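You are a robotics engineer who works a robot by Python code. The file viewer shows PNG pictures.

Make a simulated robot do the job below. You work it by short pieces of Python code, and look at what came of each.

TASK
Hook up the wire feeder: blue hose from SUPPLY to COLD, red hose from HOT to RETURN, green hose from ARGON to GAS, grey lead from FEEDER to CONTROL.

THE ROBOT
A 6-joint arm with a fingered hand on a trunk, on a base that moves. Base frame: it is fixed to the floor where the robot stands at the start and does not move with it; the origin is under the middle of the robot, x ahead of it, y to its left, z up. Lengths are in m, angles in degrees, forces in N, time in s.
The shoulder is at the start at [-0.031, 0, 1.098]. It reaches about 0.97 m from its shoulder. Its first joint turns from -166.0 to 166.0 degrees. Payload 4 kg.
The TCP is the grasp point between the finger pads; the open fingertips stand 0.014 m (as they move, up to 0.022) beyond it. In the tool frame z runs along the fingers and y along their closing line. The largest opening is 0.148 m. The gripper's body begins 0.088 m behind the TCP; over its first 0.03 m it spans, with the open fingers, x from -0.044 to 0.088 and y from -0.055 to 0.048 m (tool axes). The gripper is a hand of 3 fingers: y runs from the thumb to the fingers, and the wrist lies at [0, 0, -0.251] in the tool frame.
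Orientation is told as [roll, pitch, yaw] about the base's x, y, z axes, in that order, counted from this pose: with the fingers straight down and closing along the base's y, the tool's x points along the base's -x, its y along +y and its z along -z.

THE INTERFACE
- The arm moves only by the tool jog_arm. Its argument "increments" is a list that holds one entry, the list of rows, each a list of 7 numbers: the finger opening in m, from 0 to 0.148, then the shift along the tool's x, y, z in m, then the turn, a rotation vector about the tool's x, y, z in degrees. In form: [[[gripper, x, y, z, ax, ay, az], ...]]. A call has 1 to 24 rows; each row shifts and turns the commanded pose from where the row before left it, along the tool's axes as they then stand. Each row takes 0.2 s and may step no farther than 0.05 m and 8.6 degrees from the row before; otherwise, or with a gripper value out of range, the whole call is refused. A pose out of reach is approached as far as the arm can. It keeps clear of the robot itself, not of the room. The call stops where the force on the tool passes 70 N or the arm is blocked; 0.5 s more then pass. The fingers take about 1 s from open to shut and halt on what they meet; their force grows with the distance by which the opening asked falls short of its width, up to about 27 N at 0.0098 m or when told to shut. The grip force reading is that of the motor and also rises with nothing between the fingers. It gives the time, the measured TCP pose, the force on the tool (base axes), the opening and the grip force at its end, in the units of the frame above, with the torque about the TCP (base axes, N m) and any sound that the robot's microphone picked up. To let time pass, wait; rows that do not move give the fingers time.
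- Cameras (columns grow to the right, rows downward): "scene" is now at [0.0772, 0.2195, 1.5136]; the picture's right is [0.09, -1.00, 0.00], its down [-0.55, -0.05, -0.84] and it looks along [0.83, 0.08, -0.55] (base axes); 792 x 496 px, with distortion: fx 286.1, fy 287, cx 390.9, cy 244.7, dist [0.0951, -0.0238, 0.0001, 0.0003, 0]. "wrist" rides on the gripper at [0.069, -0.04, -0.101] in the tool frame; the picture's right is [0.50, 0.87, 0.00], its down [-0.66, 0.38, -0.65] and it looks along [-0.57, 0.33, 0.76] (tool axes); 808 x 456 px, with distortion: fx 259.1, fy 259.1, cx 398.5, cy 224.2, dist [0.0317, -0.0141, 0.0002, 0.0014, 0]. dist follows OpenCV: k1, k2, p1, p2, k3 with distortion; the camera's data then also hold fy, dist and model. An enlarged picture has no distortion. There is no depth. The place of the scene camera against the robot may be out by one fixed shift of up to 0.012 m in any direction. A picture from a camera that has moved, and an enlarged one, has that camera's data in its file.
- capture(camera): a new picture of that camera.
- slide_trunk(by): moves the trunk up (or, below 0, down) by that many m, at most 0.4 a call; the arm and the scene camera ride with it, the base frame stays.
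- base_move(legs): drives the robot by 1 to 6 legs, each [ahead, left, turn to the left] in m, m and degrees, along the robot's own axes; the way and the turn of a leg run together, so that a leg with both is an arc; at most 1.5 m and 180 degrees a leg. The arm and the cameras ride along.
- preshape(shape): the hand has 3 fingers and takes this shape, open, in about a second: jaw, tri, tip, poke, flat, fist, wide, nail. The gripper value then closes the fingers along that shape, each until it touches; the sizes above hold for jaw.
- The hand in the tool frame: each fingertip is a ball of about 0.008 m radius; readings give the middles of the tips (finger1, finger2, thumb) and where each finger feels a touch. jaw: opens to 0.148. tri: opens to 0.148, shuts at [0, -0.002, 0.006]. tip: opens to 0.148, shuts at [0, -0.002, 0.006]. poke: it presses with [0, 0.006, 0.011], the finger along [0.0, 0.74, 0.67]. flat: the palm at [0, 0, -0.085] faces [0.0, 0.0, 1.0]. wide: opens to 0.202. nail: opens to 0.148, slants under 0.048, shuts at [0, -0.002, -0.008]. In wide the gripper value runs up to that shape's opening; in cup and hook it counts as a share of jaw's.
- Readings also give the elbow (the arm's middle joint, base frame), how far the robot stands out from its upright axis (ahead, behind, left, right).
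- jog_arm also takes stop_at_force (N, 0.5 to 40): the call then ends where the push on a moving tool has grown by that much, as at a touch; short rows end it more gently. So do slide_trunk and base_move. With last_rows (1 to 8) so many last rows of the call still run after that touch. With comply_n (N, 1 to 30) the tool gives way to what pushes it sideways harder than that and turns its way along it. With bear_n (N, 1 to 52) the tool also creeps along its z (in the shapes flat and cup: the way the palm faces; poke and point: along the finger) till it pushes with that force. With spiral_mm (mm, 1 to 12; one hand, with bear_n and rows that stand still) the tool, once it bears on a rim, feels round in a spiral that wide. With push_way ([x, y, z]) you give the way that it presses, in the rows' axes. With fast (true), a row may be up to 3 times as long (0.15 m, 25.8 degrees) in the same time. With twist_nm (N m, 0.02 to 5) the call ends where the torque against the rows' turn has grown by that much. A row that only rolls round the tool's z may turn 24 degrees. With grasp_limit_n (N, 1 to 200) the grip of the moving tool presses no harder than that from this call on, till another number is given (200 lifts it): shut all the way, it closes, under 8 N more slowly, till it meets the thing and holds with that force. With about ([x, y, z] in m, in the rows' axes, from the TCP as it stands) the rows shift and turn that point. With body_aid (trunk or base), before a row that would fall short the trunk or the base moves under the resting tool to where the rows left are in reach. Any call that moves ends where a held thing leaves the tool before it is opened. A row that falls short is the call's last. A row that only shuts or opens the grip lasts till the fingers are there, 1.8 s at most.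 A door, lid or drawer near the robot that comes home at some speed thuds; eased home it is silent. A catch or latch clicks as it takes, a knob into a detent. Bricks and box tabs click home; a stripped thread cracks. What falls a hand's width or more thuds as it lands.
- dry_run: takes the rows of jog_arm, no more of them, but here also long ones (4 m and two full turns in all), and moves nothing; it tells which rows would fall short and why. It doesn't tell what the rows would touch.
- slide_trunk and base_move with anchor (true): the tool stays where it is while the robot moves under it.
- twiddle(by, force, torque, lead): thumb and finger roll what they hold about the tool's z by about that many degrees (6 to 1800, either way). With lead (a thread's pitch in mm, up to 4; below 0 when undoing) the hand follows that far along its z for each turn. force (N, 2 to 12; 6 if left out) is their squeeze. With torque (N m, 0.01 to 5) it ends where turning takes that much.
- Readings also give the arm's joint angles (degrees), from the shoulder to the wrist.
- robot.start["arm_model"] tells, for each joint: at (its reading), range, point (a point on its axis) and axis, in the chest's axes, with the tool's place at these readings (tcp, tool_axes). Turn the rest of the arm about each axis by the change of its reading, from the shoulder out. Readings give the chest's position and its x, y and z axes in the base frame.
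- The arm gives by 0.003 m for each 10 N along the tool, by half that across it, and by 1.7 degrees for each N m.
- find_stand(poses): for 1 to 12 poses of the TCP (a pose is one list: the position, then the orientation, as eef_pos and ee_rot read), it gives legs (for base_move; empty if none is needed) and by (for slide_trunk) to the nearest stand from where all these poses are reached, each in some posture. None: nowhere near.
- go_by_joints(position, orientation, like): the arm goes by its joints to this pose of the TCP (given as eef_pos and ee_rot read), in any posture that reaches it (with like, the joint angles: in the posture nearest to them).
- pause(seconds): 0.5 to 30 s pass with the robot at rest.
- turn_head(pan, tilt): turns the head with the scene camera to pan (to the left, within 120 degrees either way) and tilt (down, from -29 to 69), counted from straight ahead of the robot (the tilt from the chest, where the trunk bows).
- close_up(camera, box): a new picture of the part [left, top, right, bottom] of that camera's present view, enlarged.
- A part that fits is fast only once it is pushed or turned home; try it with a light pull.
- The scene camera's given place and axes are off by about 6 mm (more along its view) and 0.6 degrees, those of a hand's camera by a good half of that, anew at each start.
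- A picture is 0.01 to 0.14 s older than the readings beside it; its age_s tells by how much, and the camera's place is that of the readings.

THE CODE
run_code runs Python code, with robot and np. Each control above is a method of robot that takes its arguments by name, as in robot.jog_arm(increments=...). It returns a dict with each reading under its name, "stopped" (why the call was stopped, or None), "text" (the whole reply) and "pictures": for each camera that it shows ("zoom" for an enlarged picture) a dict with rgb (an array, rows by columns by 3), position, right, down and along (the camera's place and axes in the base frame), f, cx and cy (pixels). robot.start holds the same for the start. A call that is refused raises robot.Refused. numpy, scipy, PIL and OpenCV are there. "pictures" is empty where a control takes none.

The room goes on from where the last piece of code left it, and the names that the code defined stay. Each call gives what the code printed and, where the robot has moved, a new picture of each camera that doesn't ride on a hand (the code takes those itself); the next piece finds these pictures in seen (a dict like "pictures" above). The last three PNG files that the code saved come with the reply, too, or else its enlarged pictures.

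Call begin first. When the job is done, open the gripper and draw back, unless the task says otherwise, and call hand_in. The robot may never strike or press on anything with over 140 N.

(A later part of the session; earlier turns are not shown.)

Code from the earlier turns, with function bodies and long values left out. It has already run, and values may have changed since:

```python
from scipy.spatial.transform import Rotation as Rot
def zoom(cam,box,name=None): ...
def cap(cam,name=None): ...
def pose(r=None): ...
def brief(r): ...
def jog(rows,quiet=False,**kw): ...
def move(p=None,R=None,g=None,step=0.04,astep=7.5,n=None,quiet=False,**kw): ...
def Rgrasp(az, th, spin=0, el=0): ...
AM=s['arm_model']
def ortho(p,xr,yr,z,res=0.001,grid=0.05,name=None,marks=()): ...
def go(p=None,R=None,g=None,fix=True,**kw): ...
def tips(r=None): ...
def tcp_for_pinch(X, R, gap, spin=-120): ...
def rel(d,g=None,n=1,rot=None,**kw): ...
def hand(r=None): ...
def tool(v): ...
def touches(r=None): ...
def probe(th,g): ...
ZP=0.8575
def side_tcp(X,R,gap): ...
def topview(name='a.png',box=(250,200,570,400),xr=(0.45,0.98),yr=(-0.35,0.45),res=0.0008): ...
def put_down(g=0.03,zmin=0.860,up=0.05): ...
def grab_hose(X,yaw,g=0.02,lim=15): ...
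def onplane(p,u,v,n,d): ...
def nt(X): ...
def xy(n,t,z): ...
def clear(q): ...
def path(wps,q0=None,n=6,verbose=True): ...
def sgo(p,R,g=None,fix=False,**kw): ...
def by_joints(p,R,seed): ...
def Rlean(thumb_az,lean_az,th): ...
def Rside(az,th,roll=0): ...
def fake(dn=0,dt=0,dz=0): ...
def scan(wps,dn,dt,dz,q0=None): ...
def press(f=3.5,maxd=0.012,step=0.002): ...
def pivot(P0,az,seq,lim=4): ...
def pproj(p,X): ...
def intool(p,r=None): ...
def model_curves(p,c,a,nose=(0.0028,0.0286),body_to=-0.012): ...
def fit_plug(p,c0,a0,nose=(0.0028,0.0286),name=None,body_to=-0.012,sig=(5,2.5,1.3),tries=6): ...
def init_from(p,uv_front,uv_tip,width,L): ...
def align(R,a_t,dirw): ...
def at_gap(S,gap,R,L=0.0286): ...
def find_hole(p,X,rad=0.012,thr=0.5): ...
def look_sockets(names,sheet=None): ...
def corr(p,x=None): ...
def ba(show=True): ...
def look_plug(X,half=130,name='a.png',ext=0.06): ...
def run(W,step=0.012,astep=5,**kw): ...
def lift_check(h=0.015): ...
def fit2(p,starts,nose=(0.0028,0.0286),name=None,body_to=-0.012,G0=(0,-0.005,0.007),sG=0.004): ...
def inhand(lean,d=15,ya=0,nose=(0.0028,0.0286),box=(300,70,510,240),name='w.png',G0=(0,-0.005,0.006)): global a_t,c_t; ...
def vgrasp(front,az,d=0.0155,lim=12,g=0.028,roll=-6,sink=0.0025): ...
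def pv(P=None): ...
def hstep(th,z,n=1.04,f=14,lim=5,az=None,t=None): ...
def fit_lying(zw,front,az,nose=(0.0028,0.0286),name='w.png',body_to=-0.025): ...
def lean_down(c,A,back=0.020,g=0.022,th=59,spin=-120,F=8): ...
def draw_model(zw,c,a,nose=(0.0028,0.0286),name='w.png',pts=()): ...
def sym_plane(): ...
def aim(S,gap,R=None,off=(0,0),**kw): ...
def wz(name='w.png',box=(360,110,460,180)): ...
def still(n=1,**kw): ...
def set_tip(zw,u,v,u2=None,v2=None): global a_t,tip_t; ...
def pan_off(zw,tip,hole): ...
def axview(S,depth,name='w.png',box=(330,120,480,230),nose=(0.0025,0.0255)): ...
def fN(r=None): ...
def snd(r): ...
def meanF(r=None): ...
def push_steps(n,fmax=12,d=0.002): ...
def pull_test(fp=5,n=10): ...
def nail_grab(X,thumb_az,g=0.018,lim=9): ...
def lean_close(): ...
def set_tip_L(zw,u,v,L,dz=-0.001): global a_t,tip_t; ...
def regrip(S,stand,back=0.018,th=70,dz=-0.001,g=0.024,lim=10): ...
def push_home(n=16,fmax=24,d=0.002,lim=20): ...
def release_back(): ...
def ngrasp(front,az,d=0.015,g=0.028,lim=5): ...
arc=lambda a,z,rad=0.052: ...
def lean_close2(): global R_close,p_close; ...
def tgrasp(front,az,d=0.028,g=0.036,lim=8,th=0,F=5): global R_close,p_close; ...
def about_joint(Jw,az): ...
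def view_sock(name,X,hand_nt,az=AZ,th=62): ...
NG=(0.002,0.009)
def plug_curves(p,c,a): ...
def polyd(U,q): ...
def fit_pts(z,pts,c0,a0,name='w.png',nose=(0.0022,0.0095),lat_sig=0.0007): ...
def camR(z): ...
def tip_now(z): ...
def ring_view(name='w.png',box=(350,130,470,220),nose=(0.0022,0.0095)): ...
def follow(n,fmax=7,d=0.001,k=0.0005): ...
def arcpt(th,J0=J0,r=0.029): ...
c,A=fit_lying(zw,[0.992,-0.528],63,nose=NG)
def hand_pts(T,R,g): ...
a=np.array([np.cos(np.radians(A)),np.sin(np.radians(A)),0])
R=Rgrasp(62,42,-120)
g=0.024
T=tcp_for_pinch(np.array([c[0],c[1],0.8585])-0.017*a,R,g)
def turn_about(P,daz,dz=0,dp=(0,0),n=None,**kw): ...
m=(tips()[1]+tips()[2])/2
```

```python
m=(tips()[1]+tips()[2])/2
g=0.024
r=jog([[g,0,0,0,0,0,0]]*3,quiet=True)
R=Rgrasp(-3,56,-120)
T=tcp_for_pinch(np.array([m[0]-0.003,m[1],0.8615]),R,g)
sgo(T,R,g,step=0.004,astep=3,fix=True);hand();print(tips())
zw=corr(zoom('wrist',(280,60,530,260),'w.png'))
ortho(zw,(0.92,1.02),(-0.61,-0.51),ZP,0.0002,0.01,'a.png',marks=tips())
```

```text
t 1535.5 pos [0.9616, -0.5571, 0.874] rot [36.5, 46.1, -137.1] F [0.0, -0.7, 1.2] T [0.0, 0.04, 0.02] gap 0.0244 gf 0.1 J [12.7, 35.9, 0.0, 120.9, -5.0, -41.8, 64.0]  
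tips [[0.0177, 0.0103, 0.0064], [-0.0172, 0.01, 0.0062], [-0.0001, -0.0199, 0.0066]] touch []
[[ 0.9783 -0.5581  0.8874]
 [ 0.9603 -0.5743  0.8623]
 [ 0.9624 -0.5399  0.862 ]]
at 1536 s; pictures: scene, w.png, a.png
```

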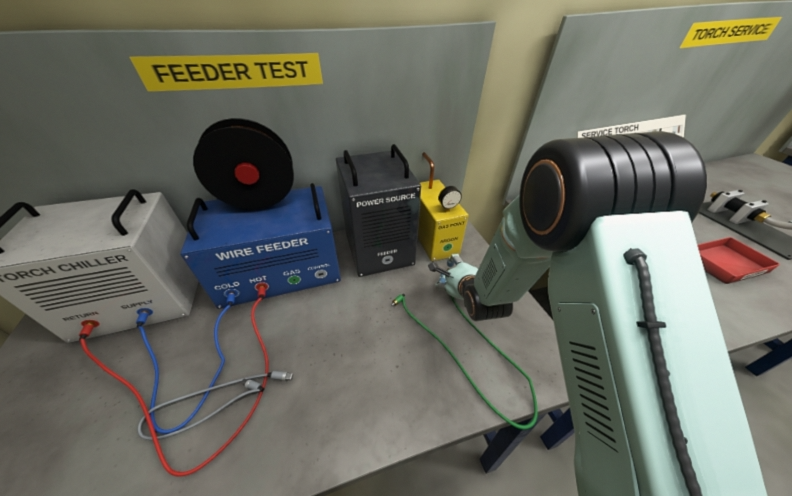

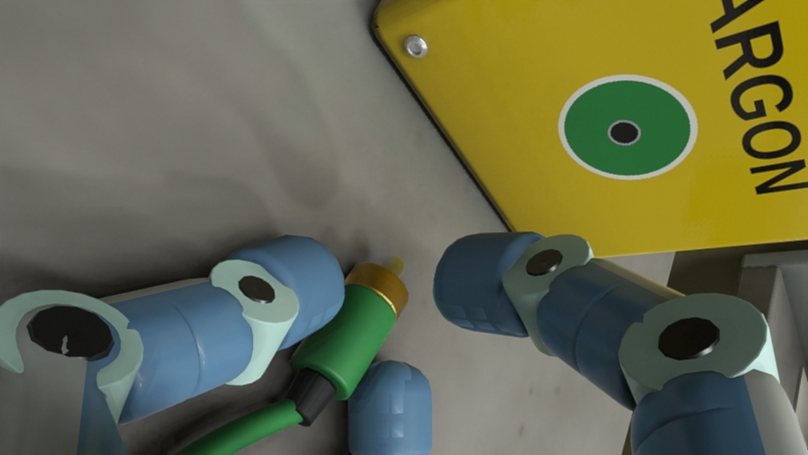

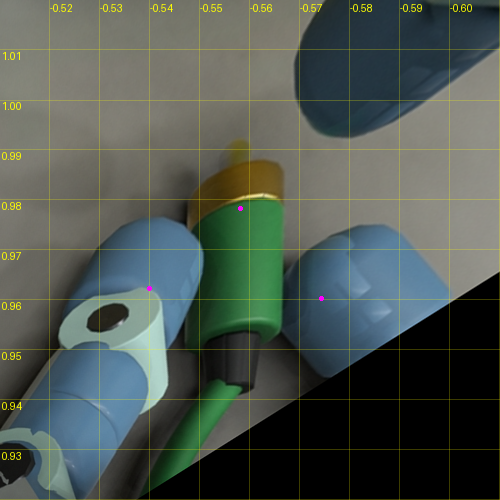

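```python
c,A=fit_lying(zw,[0.982,-0.557],-2,nose=NG)
pz=topview('a.png',box=(330,220,600,450),xr=(0.52,1.05),yr=(-0.75,-0.25),res=0.0006)
print(AM['range'])
```

```text
front [ 0.9819 -0.5567  0.8575] az 0.1 fit -1.03
[[-164.0, 164.0], [-84.0, 118.0], [0.0, 0.0], [2.0, 147.0], [-164.0, 164.0], [-115.0, 115.0], [-172.0, 172.0]]
at 1536 s; pictures: w.png, a.png
```

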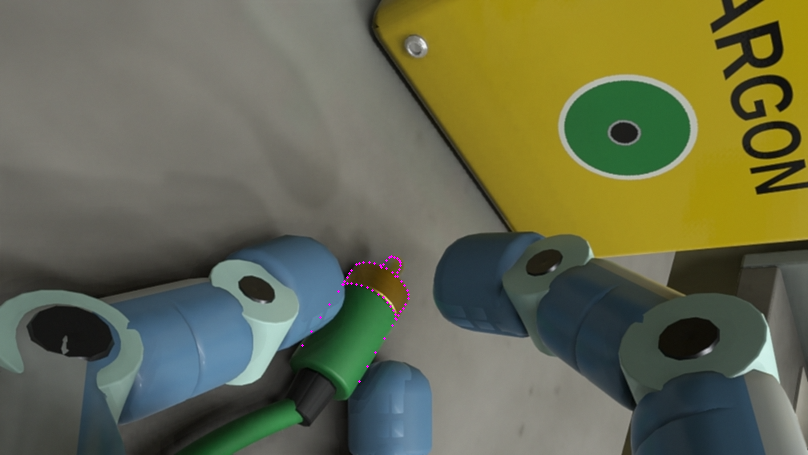

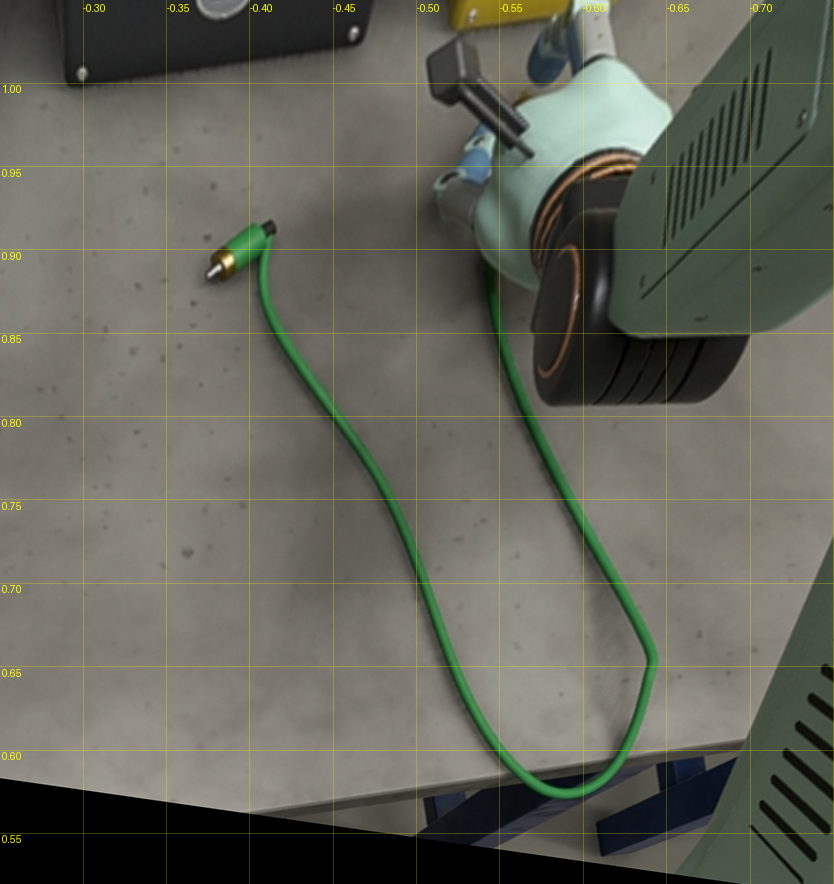

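```python
a=np.array([np.cos(np.radians(A)),np.sin(np.radians(A)),0]);g=0.022
R=Rgrasp(A-5,56,-120)
T=tcp_for_pinch(np.array([c[0],c[1],0.8585])-0.0215*a,R,g)
go(T+[0,0,0.003],R,g,step=0.003,astep=2)
r=move(T+[0,0,-0.006],R,g,step=0.003,stop_at_force=4,quiet=True);brief(r)
for k in range(6):
    r=jog([[g]+tool([0,0,-0.001])+[0,0,0]]+[[g,0,0,0,0,0,0]]*2,quiet=True)
    if r['ft_force'][2]>8: break
brief(r);hand();print(tips())
zw=corr(zoom('wrist',(300,70,510,240),'a.png'))
c2,A2=fit_lying(zw,c,A,nose=NG,name='a.png');print('back',(c2-(tips()[1]+tips()[2])/2))
```

```text
t 1537.0 pos [0.9608, -0.5571, 0.8738] rot [36.6, 46.1, -139.2] F [0.0, 0.0, -0.7] T [0.0, -0.02, 0.01] gap 0.0216 gf 0.2 J [11.7, 35.8, 0.0, 121.3, -1.2, -41.9, 62.6]  
t 1538.3 pos [0.9623, -0.5551, 0.87] rot [36.3, 46.2, -139.3] F [-0.7, 0.8, 0.7] T [0.02, -0.05, 0.0] gap 0.0216 gf 0.0 J [11.6, 36.3, 0.0, 120.9, -1.1, -42.0, 62.7] STOP: stopped in row 4: the force on the tool changed by as much as was asked; the commanded pose now lies on the row's line, as far along as the tool got
t 1541.5 pos [0.9615, -0.554, 0.87] rot [36.4, 46.0, -139.0] F [0.3, 1.1, 9.4] T [0.17, -0.04, 0.03] gap 0.0204 gf 0.1 J [11.6, 36.4, 0.0, 120.9, -1.4, -42.0, 62.7]  
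tips [[0.0156, 0.0095, 0.0063], [-0.0164, 0.0102, 0.006], [-0.0003, -0.0175, 0.0066]] touch ['touch: [-, [-0.0237, 0.0082, 0.011], [-0.0052, -0.0186, 0.0151]]']
[[ 0.9768 -0.5558  0.8816]
 [ 0.96   -0.5709  0.8591]
 [ 0.9632 -0.5391  0.8589]]
front [ 0.9823 -0.5547  0.8575] az -0.8 fit -1.04
back [ 0.0208  0.0003 -0.0014]
at 1542 s; pictures: scene, a.png
```

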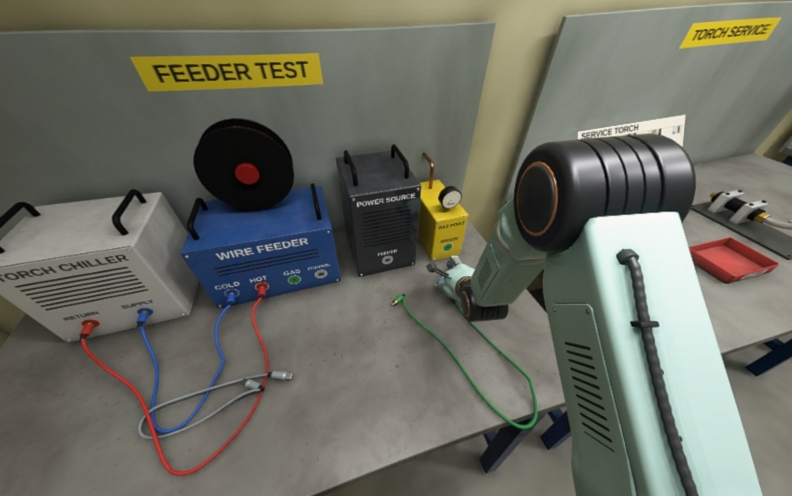

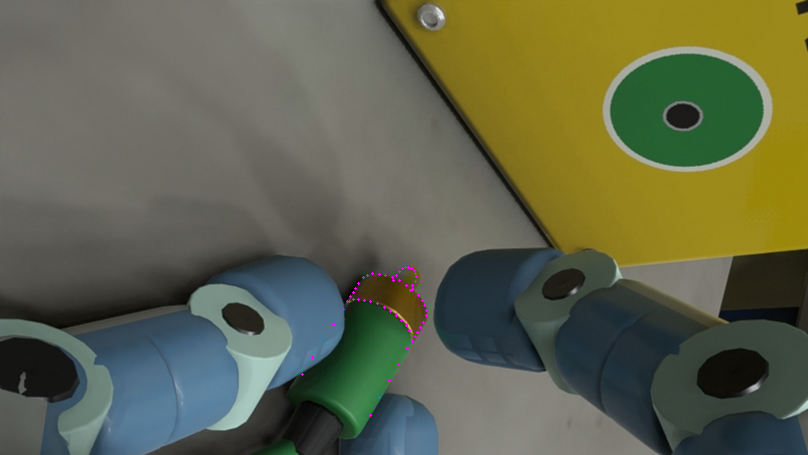

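```python
r=jog([[0.011]+tool([0,0,-0.0006])+[0,0,0]]*3+[[0.011,0,0,0,0,0,0]]*3,grasp_limit_n=8);hand();print(tips())
r=jog([[0.0,0,0,0,0,0,0]]*1,grasp_limit_n=5,quiet=True)
r=jog([[0.0]+tool([0,0,0.003])+[0,0,0]]*5);hand();print(tips())
zw=corr(zoom('wrist',(300,70,510,240),'w.png'))
R=Rgrasp(32,56,-120)
path([(np.array([0.90,-0.50,0.885]),Rgrasp(15,56,-120)),(np.array([0.83,-0.43,0.885]),R),(np.array([0.83,-0.43,0.87]),R)])
```

```text
t 1543.1 pos [0.9613, -0.5552, 0.866] rot [36.4, 45.9, -139.1] F [0.7, 0.7, 6.2] T [0.05, -0.06, 0.01] gap 0.0177 gf 7.6 J [11.6, 36.6, 0.0, 120.8, -1.2, -42.1, 62.5]  
tips [[0.0071, 0.0045, 0.0016], [-0.0127, 0.0083, 0.0047], [0.0003, -0.0134, 0.0047]] touch ['touch: [[0.0037, 0.0033, 0.0084], [-0.01, 0.0037, 0.005], [-0.0023, -0.0115, 0.008]]']
[[ 0.9673 -0.5561  0.8721]
 [ 0.9602 -0.5687  0.8577]
 [ 0.9626 -0.5435  0.858 ]]
t 1545.6 pos [0.9606, -0.5558, 0.878] rot [36.3, 45.6, -139.3] F [0.5, -0.7, 0.2] T [0.0, 0.01, -0.01] gap 0.0182 gf 2.9 J [11.7, 34.8, 0.0, 121.4, -1.1, -40.5, 62.4]  
tips [[0.0116, 0.0053, 0.0041], [-0.0136, 0.0083, 0.005], [-0.0005, -0.0171, 0.0059]] touch ['touch: [-, [-0.0107, 0.0022, 0.0064], [-0.0028, -0.0121, 0.0055]]']
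[[ 0.9712 -0.5555  0.8862]
 [ 0.9592 -0.5697  0.8689]
 [ 0.9617 -0.5413  0.8672]]
[ 0.9   -0.5    0.885] [ 15.  31. 132. -27. -49.  67.] err 0.000 min|J6| 42 clear 0.047 
[ 0.83  -0.43   0.885] [ 14.  30. 140. -41. -56.  64.] err 0.000 min|J6| 51 clear 0.052 
[ 0.83 -0.43  0.87] [ 14.  32. 139. -40. -57.  62.] err 0.000 min|J6| 56 clear 0.037
at 1546 s; pictures: scene, w.png
```

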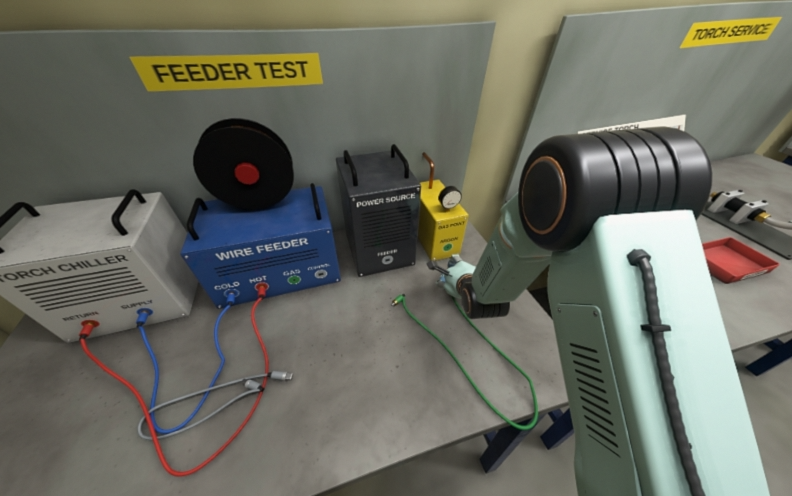

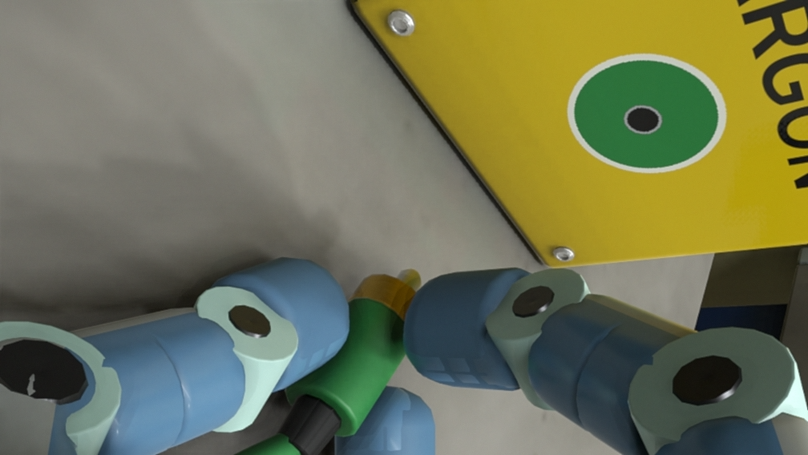

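```python
sgo([0.905,-0.485,0.880],Rgrasp(15,56,-120),step=0.008,astep=3);hand()
sgo([0.855,-0.44,0.881],Rgrasp(27,56,-120),step=0.008,astep=3);hand();print(tips())
pw=corr(cap('wrist','w.png'))
ortho(pw,(0.74,0.94),(-0.53,-0.33),0.8525,0.0003,0.02,'a.png',marks=tips())
```

```text
t 1548.8 pos [0.9055, -0.4845, 0.8802] rot [36.6, 46.2, -118.8] F [-0.9, -0.2, 0.0] T [-0.01, -0.02, -0.01] gap 0.0191 gf 2.8 J [12.6, 32.2, 0.0, 130.7, -24.7, -49.2, 66.5]  
tips [[0.0116, 0.0053, 0.0041], [-0.0146, 0.0071, 0.0058], [0.0004, -0.0159, 0.0049]] touch ['touch: [-, [-0.0111, 0.0027, 0.0059], [-0.0029, -0.0108, 0.0055]]']
t 1551.2 pos [0.8558, -0.4407, 0.8808] rot [36.4, 45.9, -107.4] F [-0.7, -0.2, -0.5] T [0.02, -0.05, 0.04] gap 0.0179 gf 3.6 J [12.2, 30.6, 0.0, 136.7, -34.7, -53.6, 64.7]  
tips [[0.0116, 0.0053, 0.0041], [-0.0138, 0.008, 0.0058], [-0.0005, -0.0164, 0.006]] touch ['touch: [-, [-0.0106, 0.003, 0.0059], [-0.0038, -0.0112, 0.0061]]']
[[ 0.8646 -0.4349  0.889 ]
 [ 0.8623 -0.4529  0.8709]
 [ 0.8496 -0.4282  0.8703]]
at 1552 s; pictures: scene, w.png, a.png
```

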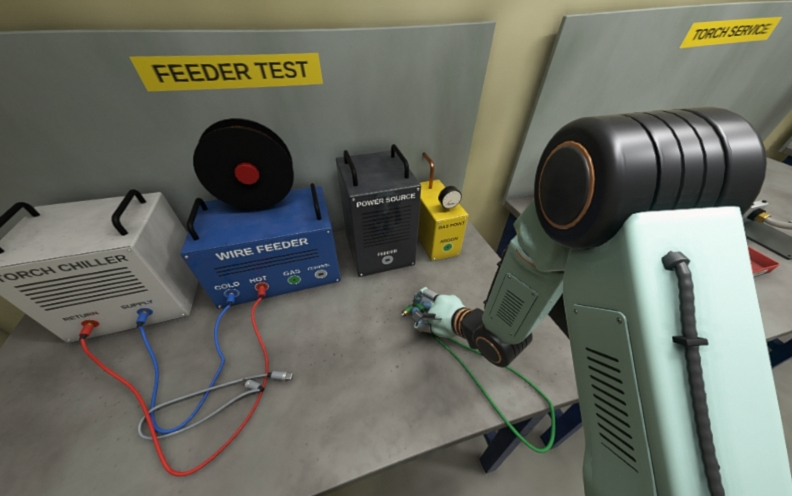

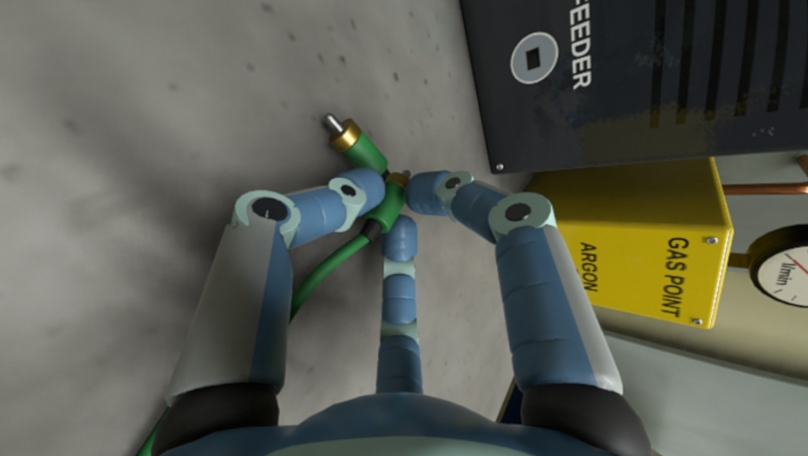

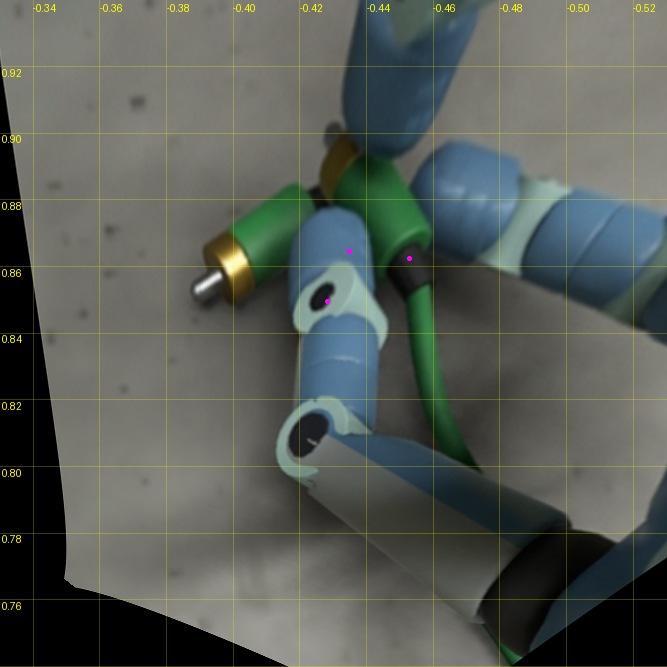

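```python
sgo([0.858,-0.468,0.883],Rgrasp(10,56,-120),step=0.008,astep=3);hand();print(tips())
pw=corr(zoom('wrist',(150,60,510,330),'w.png'))
ortho(pw,(0.76,0.92),(-0.52,-0.36),0.8535,0.00022,0.01,'a.png',marks=tips())
```

```text
t 1553.3 pos [0.8577, -0.4677, 0.8828] rot [36.9, 45.9, -124.0] F [-1.2, -0.6, -0.5] T [0.0, -0.01, 0.01] gap 0.017 gf 3.0 J [7.2, 29.6, 0.0, 140.3, -11.0, -55.2, 61.5]  
tips [[0.0116, 0.0053, 0.0041], [-0.0141, 0.0093, 0.0053], [-0.0002, -0.0163, 0.0052]] touch ['touch: [-, [-0.0113, 0.0037, 0.0056], [-0.003, -0.0107, 0.0054]]']
[[ 0.8678 -0.4647  0.8911]
 [ 0.8605 -0.4826  0.8736]
 [ 0.855  -0.454   0.873 ]]
at 1553 s; pictures: scene, w.png, a.png
```

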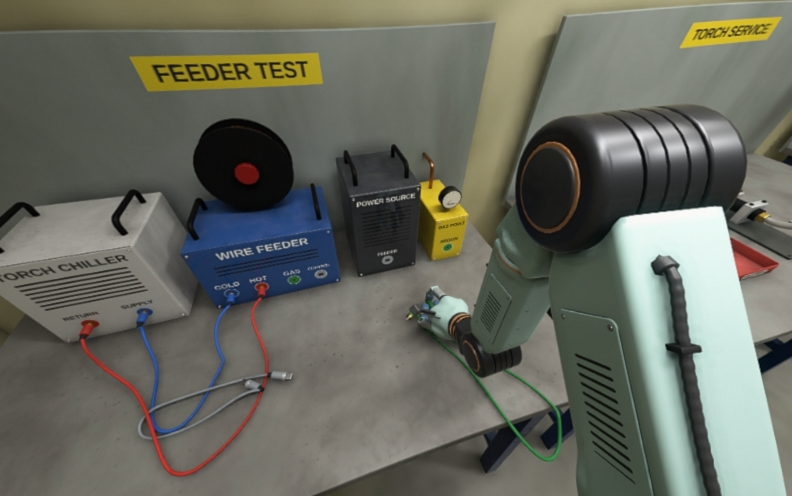

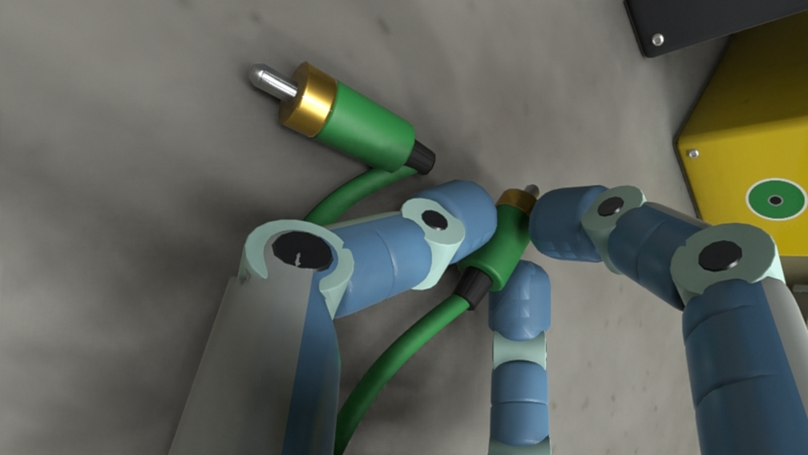

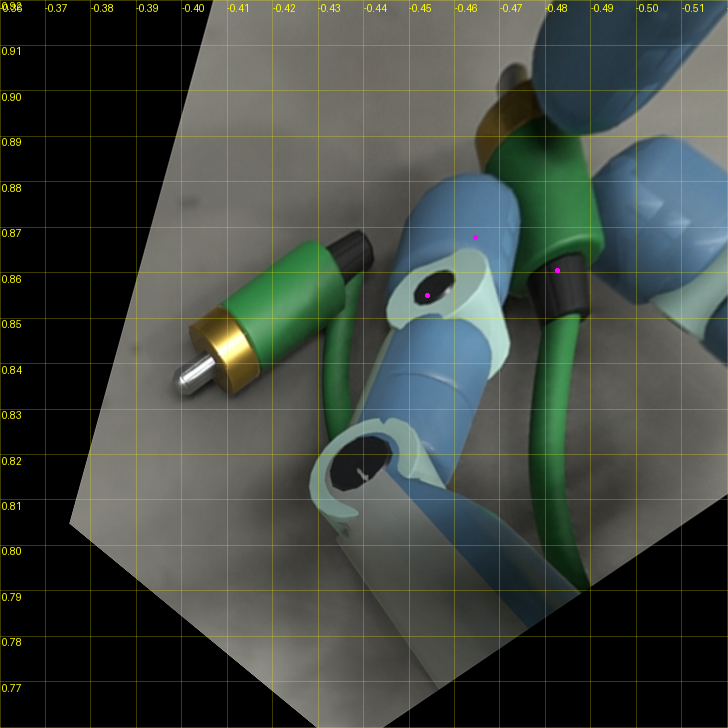

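```python
cf,Af=fit_lying(pw,[0.840,-0.407],130,nose=NG,name='w.png')
af=np.array([np.cos(np.radians(Af)),np.sin(np.radians(Af)),0]);Bf=cf-0.016*af;print(Bf)
for az in(-20,-30,-40):
    print(az);path([(np.array([0.85,-0.42,0.89]),Rgrasp(az,56,-120))])
zoom('scene',(420,330,620,480),'a.png')
```

```text
front [ 0.8384 -0.4068  0.8575] az 129.2 fit -0.99
[ 0.8485 -0.4192  0.8575]
-20
[ 0.85 -0.42  0.89] [-19.  30. 134.  51. -53.  51.] err 0.000 min|J6| 53 clear 0.051 
-30
[ 0.85 -0.42  0.89] [-22.  32. 129.  67. -54.  46.] err 0.000 min|J6| 53 clear 0.051 
-40
[ 0.85 -0.42  0.89] [-25.  34. 123.  82. -56.  41.] err 0.000 min|J6| 53 clear 0.051
at 1553 s; pictures: w.png, a.png
```

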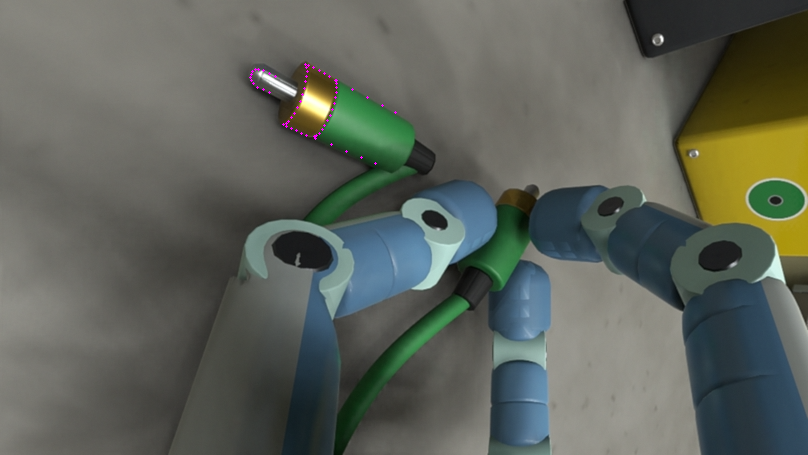

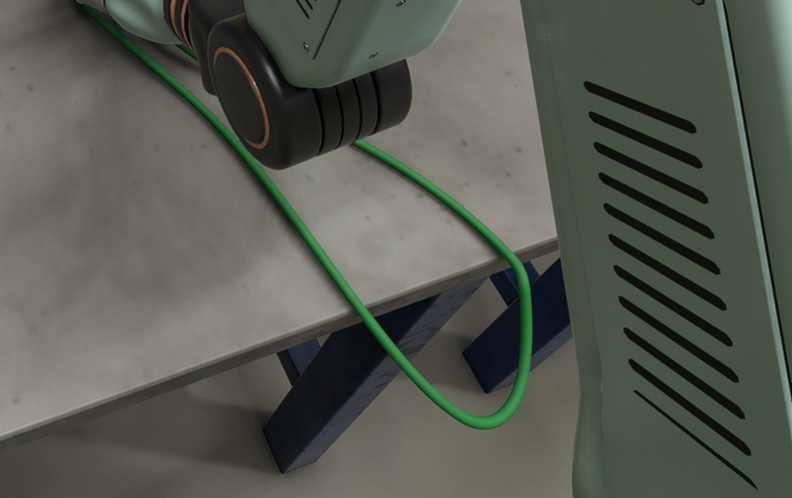

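```python
sgo([0.860,-0.462,0.890],Rgrasp(0,56,-120),step=0.005,astep=2.5)
sgo([0.858,-0.440,0.890],Rgrasp(-25,56,-120),step=0.005,astep=2.5);hand();print(tips())
pw=corr(zoom('wrist',(230,70,510,280),'w.png'))
ortho(pw,(0.78,0.92),(-0.49,-0.35),ZP,0.0002,0.01,'a.png',marks=tips())
```

```text
t 1554.4 pos [0.8594, -0.4617, 0.8907] rot [36.0, 45.7, -134.3] F [0.3, -0.2, -1.2] T [-0.01, -0.01, 0.02] gap 0.017 gf 2.5 J [-0.5, 27.9, 0.0, 140.3, 7.5, -52.8, 59.7]  
t 1557.1 pos [0.8568, -0.4406, 0.8902] rot [36.6, 46.0, -158.9] F [-0.2, -0.9, 0.2] T [0.01, 0.05, -0.05] gap 0.017 gf 2.9 J [-17.3, 30.5, 0.0, 131.9, 54.7, -52.5, 49.4]  
tips [[0.0116, 0.0053, 0.0041], [-0.0141, 0.0093, 0.0053], [-0.0002, -0.0163, 0.0052]] touch ['touch: [-, [-0.0114, 0.0032, 0.0058], [-0.0031, -0.0111, 0.0063]]']
[[ 0.8668 -0.4439  0.8985]
 [ 0.8506 -0.4544  0.881 ]
 [ 0.8624 -0.4277  0.8804]]
at 1557 s; pictures: scene, w.png, a.png
```

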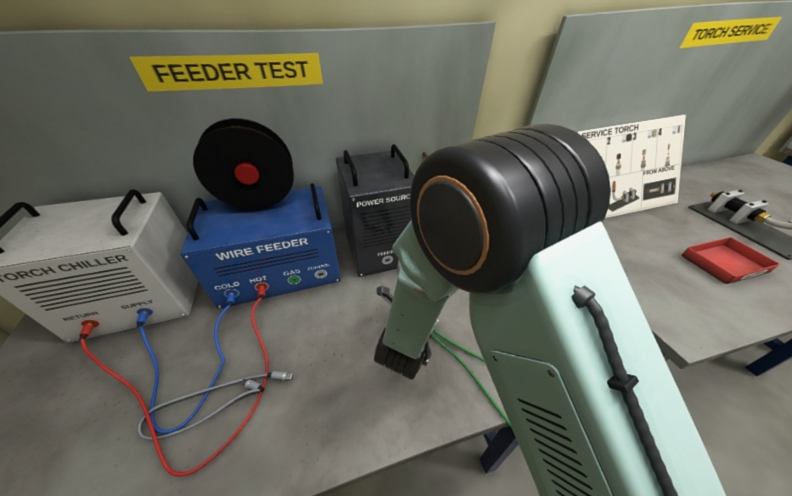

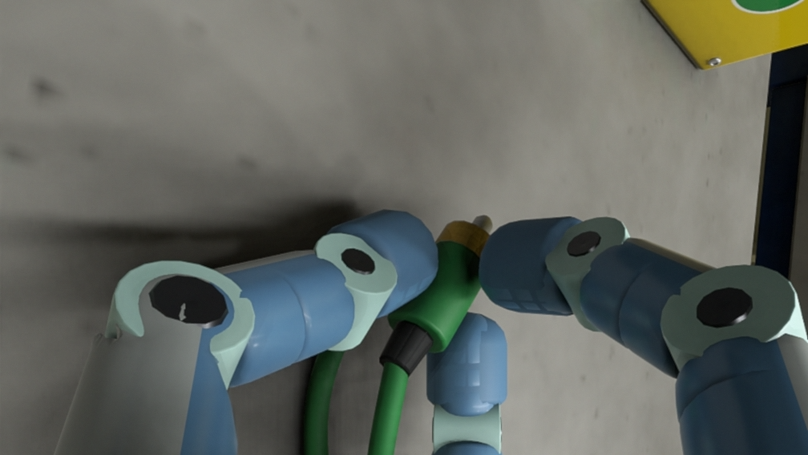

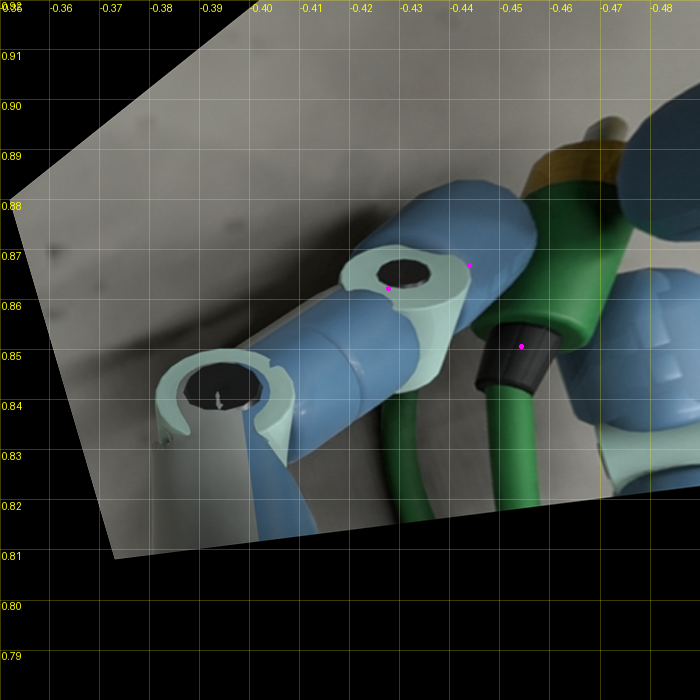

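```python
m=(tips()[1]+tips()[2])/2
p,R=pose()
R=Rgrasp(-32,56,-120)
sgo([0.848,-0.415,0.890],R,step=0.004,astep=2.5);hand();print(tips())
pw=corr(zoom('wrist',(260,110,480,280),'w.png'))
ortho(pw,(0.78,0.92),(-0.49,-0.35),ZP,0.0002,0.01,'a.png',marks=tips())
```

```text
t 1558.9 pos [0.8498, -0.4141, 0.8901] rot [36.7, 46.0, -166.1] F [-0.7, 0.4, -1.4] T [-0.01, 0.0, -0.02] gap 0.017 gf 3.6 J [-23.8, 32.2, 0.0, 127.0, 71.1, -54.4, 44.1]  
tips [[0.0116, 0.0053, 0.0041], [-0.0141, 0.0093, 0.0053], [-0.0002, -0.0163, 0.0052]] touch ['touch: [-, [-0.0113, 0.003, 0.0063], [-0.003, -0.0112, 0.0062]]']
[[ 0.8593 -0.4186  0.8984]
 [ 0.8419 -0.427   0.8809]
 [ 0.857  -0.4021  0.8803]]
at 1559 s; pictures: scene, w.png, a.png
```

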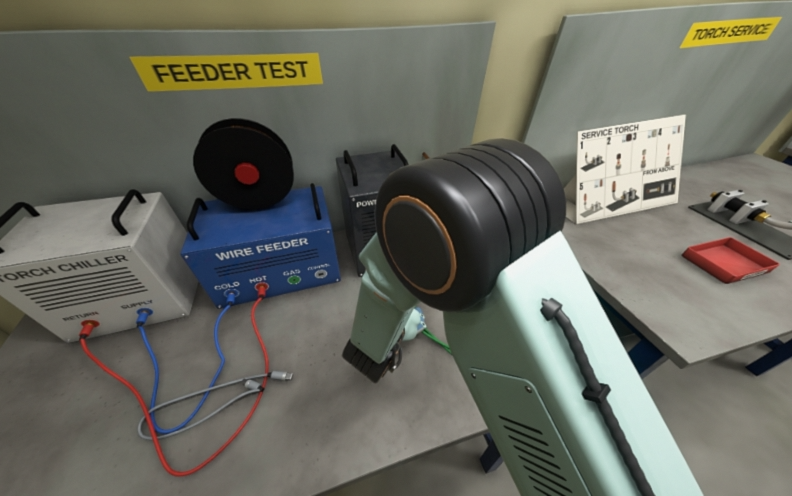

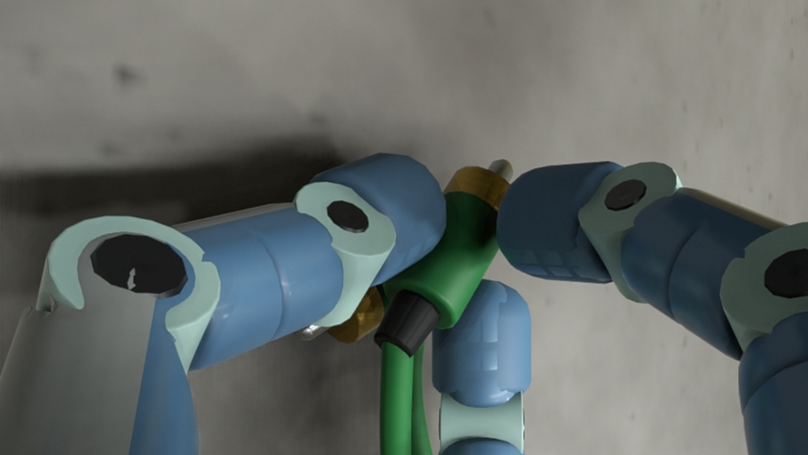

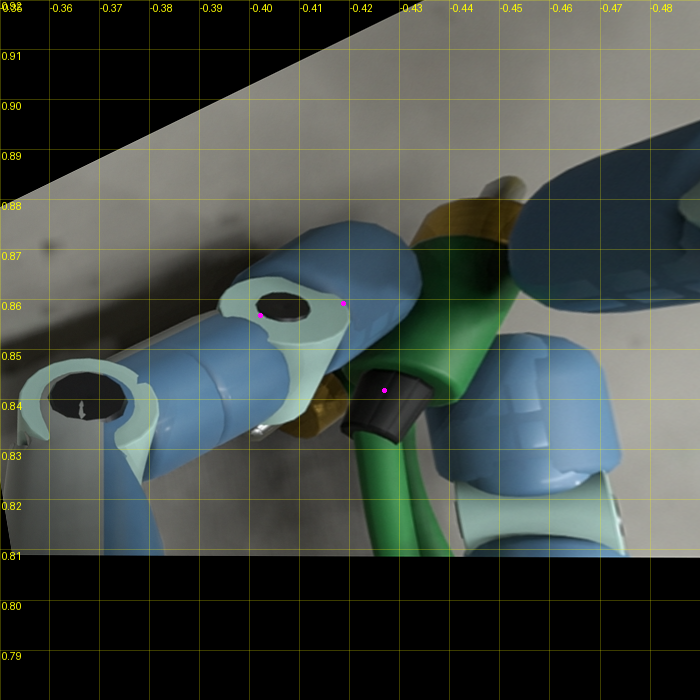

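```python
p,R=pose();R=Rgrasp(-33,56,-120)
m=(tips()[1]+tips()[2])/2
T=p+[0.8468-m[0],-0.4175-m[1],0]
go(T,R,step=0.003,astep=2)
r=move(T+[0,0,-0.012],R,step=0.002,stop_at_force=1.8);hand();print(tips())
r=still(3);print(meanF())
pw=corr(zoom('wrist',(300,130,460,260),'w.png'))
```

```text
t 1559.6 pos [0.8466, -0.4176, 0.8906] rot [36.7, 46.0, -166.9] F [0.5, -0.1, -0.8] T [-0.02, -0.04, -0.01] gap 0.017 gf 2.8 J [-23.8, 32.1, 0.0, 127.3, 71.9, -54.7, 44.3]  
t 1561.2 pos [0.8461, -0.4175, 0.8833] rot [36.6, 45.8, -166.9] F [-0.2, 0.3, -0.1] T [-0.03, 0.01, -0.01] gap 0.0168 gf 2.6 J [-23.7, 33.1, 0.0, 127.1, 71.3, -54.9, 45.2] STOP: stopped in row 6: the force on the tool changed by as much as was asked; the commanded pose now lies on the row's line, as far along as the tool got
tips [[0.0116, 0.0053, 0.0041], [-0.0141, 0.0093, 0.0053], [-0.0002, -0.0163, 0.0052]] touch ['touch: [-, [-0.0111, 0.0029, 0.0064], [-0.003, -0.0099, 0.006]]']
[[ 0.8556 -0.4222  0.8915]
 [ 0.838  -0.4303  0.8741]
 [ 0.8534 -0.4055  0.8735]]
t 1561.9 pos [0.8462, -0.4175, 0.8834] rot [36.7, 46.0, -166.9] F [-0.7, -0.1, 0.3] T [0.0, -0.02, 0.03] gap 0.0168 gf 3.1 J [-23.7, 33.1, 0.0, 127.1, 71.3, -54.9, 45.2]  
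[ 0.2 -0.3 -0.5]
at 1562 s; pictures: scene, w.png
```

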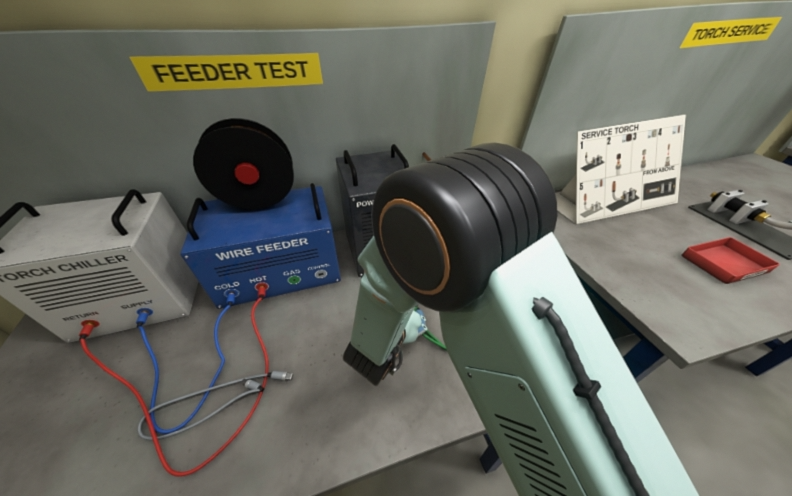

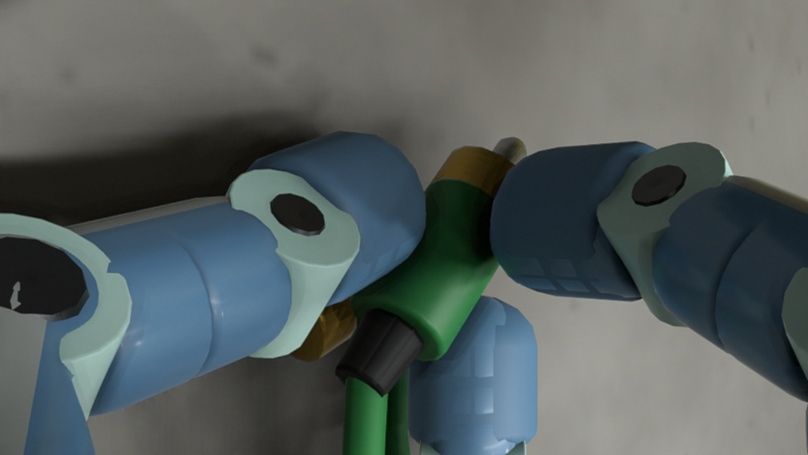

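```python
for k in range(4):
    r=jog([[0.0]+tool([0,0,-0.0008])+[0,0,0]]+[[0.0,0,0,0,0,0,0]]*3,quiet=True)
    print(np.round(tips()[:,2],4),meanF(),r['finger_gap'],r['gripper_force'])
    if meanF()[2]>1.8: break
hand()
pw=corr(zoom('wrist',(300,130,460,260),'w.png'))
```

```text
[0.8917 0.8742 0.8736] [-0.1 -0.3 -0.1] 0.0168 3.4
[0.8925 0.875  0.8744] [ 0.2  0.2 -0.1] 0.0168 3.1
[0.8905 0.8723 0.8724] [ 0.7 -0.5  0.3] 0.017 3.0
[0.8893 0.8725 0.8723] [ 0.4 -0.3  2.2] 0.0158 2.9
tips [[0.0105, 0.0051, 0.0043], [-0.0139, 0.0097, 0.0064], [0.0001, -0.0148, 0.0065]] touch ['touch: [-, [-0.0108, 0.0038, 0.0061], [-0.0031, -0.0098, 0.0068]]']
at 1566 s; pictures: scene, w.png
```

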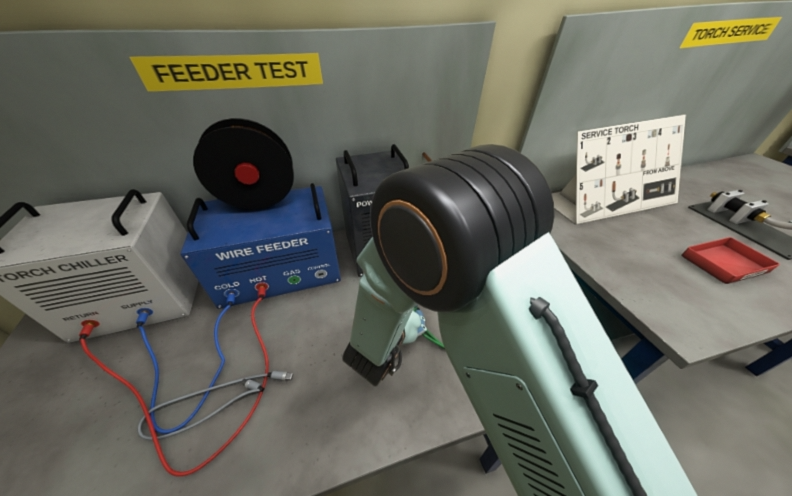

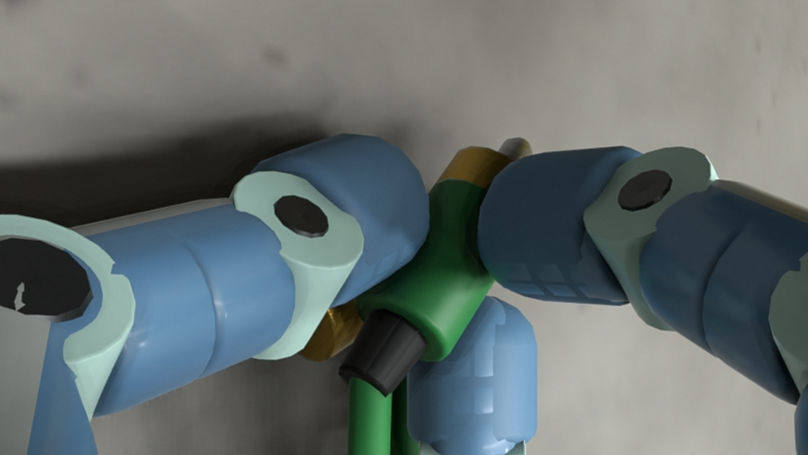

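```python
g=0.0195
r=jog([[g]+tool([0,0,-0.0005])+[0,0,0]]*2+[[g]+tool([0,0,-0.0012])+[0,0,0]]*4+[[g,0,0,0,0,0,0]]*2,quiet=True);print(meanF());hand();print(tips())
pw=corr(zoom('wrist',(300,130,460,260),'w.png'))
```

```text
[0.7 0.4 3.3]
tips [[0.0136, 0.007, 0.004], [-0.0143, 0.0095, 0.0063], [0.0001, -0.0171, 0.0058]] touch ['touch: [[0.008, 0.0039, 0.0062], -, -]']
[[ 0.8578 -0.4242  0.8879]
 [ 0.84   -0.4319  0.8676]
 [ 0.8557 -0.406   0.8671]]
at 1568 s; pictures: scene, w.png
```

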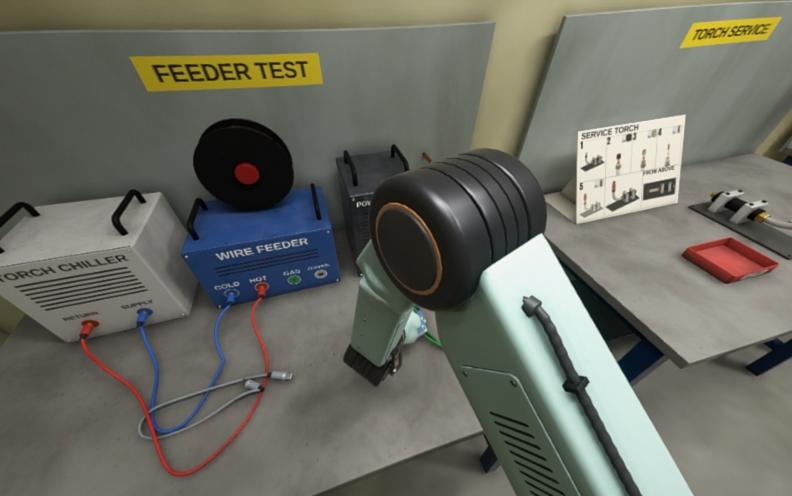

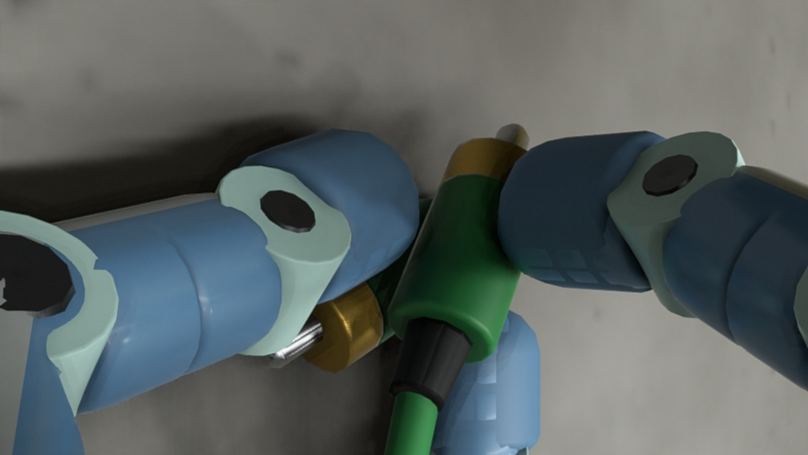

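```python
r=jog([[0.0,0,0,0,0,0,0]]*5,grasp_limit_n=8);hand();print(tips())
pw=corr(zoom('wrist',(300,130,460,260),'a.png'))
r=jog([[0.0]+tool([0,0,0.003])+[0,0,0]]*4);hand();print(tips())
pw=corr(zoom('wrist',(340,140,460,260),'w.png'))
```

```text
t 1569.4 pos [0.8475, -0.4167, 0.8756] rot [36.8, 46.0, -166.9] F [-0.1, 0.3, 3.1] T [-0.09, -0.03, -0.02] gap 0.0132 gf 8.1 J [-23.7, 34.4, 0.0, 126.6, 70.7, -55.2, 46.1]  
tips [[0.0143, 0.0081, 0.0056], [-0.0118, 0.0084, 0.0054], [-0.0001, -0.0127, 0.0051]] touch ['touch: [[0.0101, 0.0054, 0.0085], [-0.0097, 0.0032, 0.0086], [-0.0007, -0.008, 0.0051]]']
[[ 0.8591 -0.4241  0.8861]
 [ 0.8413 -0.4284  0.8676]
 [ 0.854  -0.4079  0.8674]]
t 1570.5 pos [0.8457, -0.4183, 0.8859] rot [36.7, 45.9, -167.0] F [-0.3, 0.2, 0.5] T [-0.01, -0.01, -0.03] gap 0.0131 gf 5.4 J [-23.7, 32.7, 0.0, 127.1, 71.5, -54.7, 44.7]  
tips [[0.0126, 0.0077, 0.0065], [-0.0112, 0.007, 0.0056], [0.0004, -0.014, 0.0066]] touch ['touch: [[0.0091, 0.0035, 0.0077], [-0.0067, 0.0043, 0.0047], [0.0001, -0.0078, 0.0045]]']
[[ 0.8569 -0.426   0.8945]
 [ 0.8403 -0.4287  0.8776]
 [ 0.8539 -0.4089  0.8767]]
at 1571 s; pictures: scene, a.png, w.png
```

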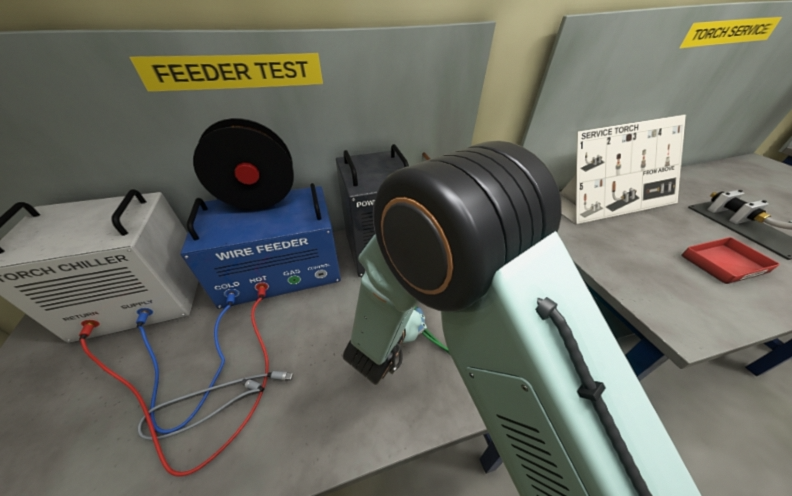

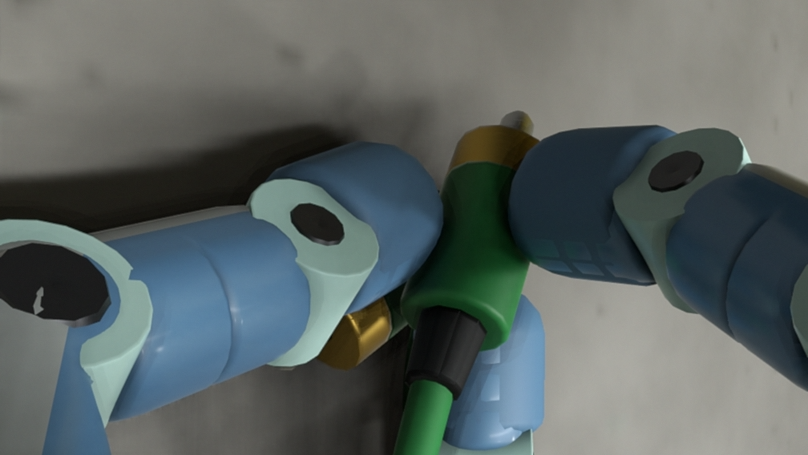

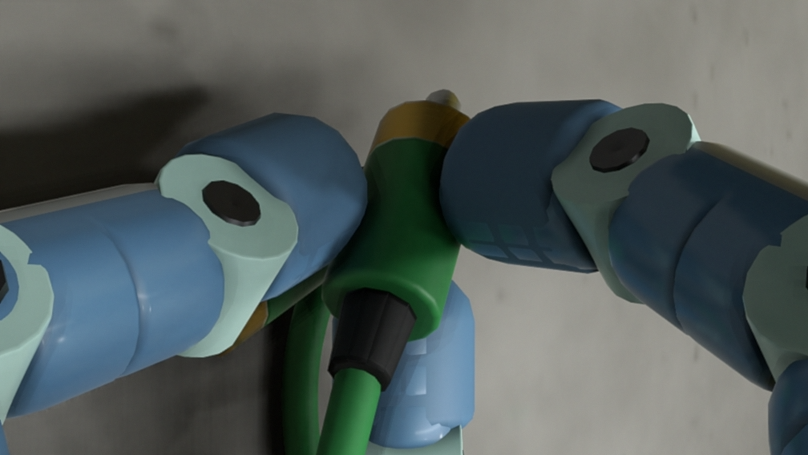

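```python
sgo([0.875,-0.46,0.895],Rgrasp(-12,58,-120),step=0.008,astep=3)
sgo([0.93,-0.53,0.903],Rgrasp(5,63,-120),step=0.008,astep=3);hand()
z=corr(zoom('wrist',(350,140,460,260),'w.png'))
print(z['rgb'].shape)
```

```text
t 1572.6 pos [0.8765, -0.4596, 0.8962] rot [38.5, 47.1, -144.9] F [-0.1, -0.4, -0.1] T [0.01, -0.02, 0.0] gap 0.0131 gf 6.0 J [-7.9, 29.3, 0.0, 135.8, 29.4, -53.1, 55.3]  
t 1575.4 pos [0.9294, -0.5298, 0.9041] rot [44.3, 50.3, -123.2] F [-0.3, 0.0, 0.3] T [-0.02, 0.0, 0.02] gap 0.0131 gf 5.9 J [14.0, 32.7, 0.0, 129.9, -14.4, -54.7, 64.7]  
tips [[0.0126, 0.0077, 0.0065], [-0.0112, 0.007, 0.0056], [0.0004, -0.014, 0.0066]] touch ['touch: [[0.0087, 0.0051, 0.007], [-0.007, 0.0039, 0.0043], [0.0003, -0.0083, 0.0054]]']
(455, 808, 3)
at 1575 s; pictures: scene, w.png
```

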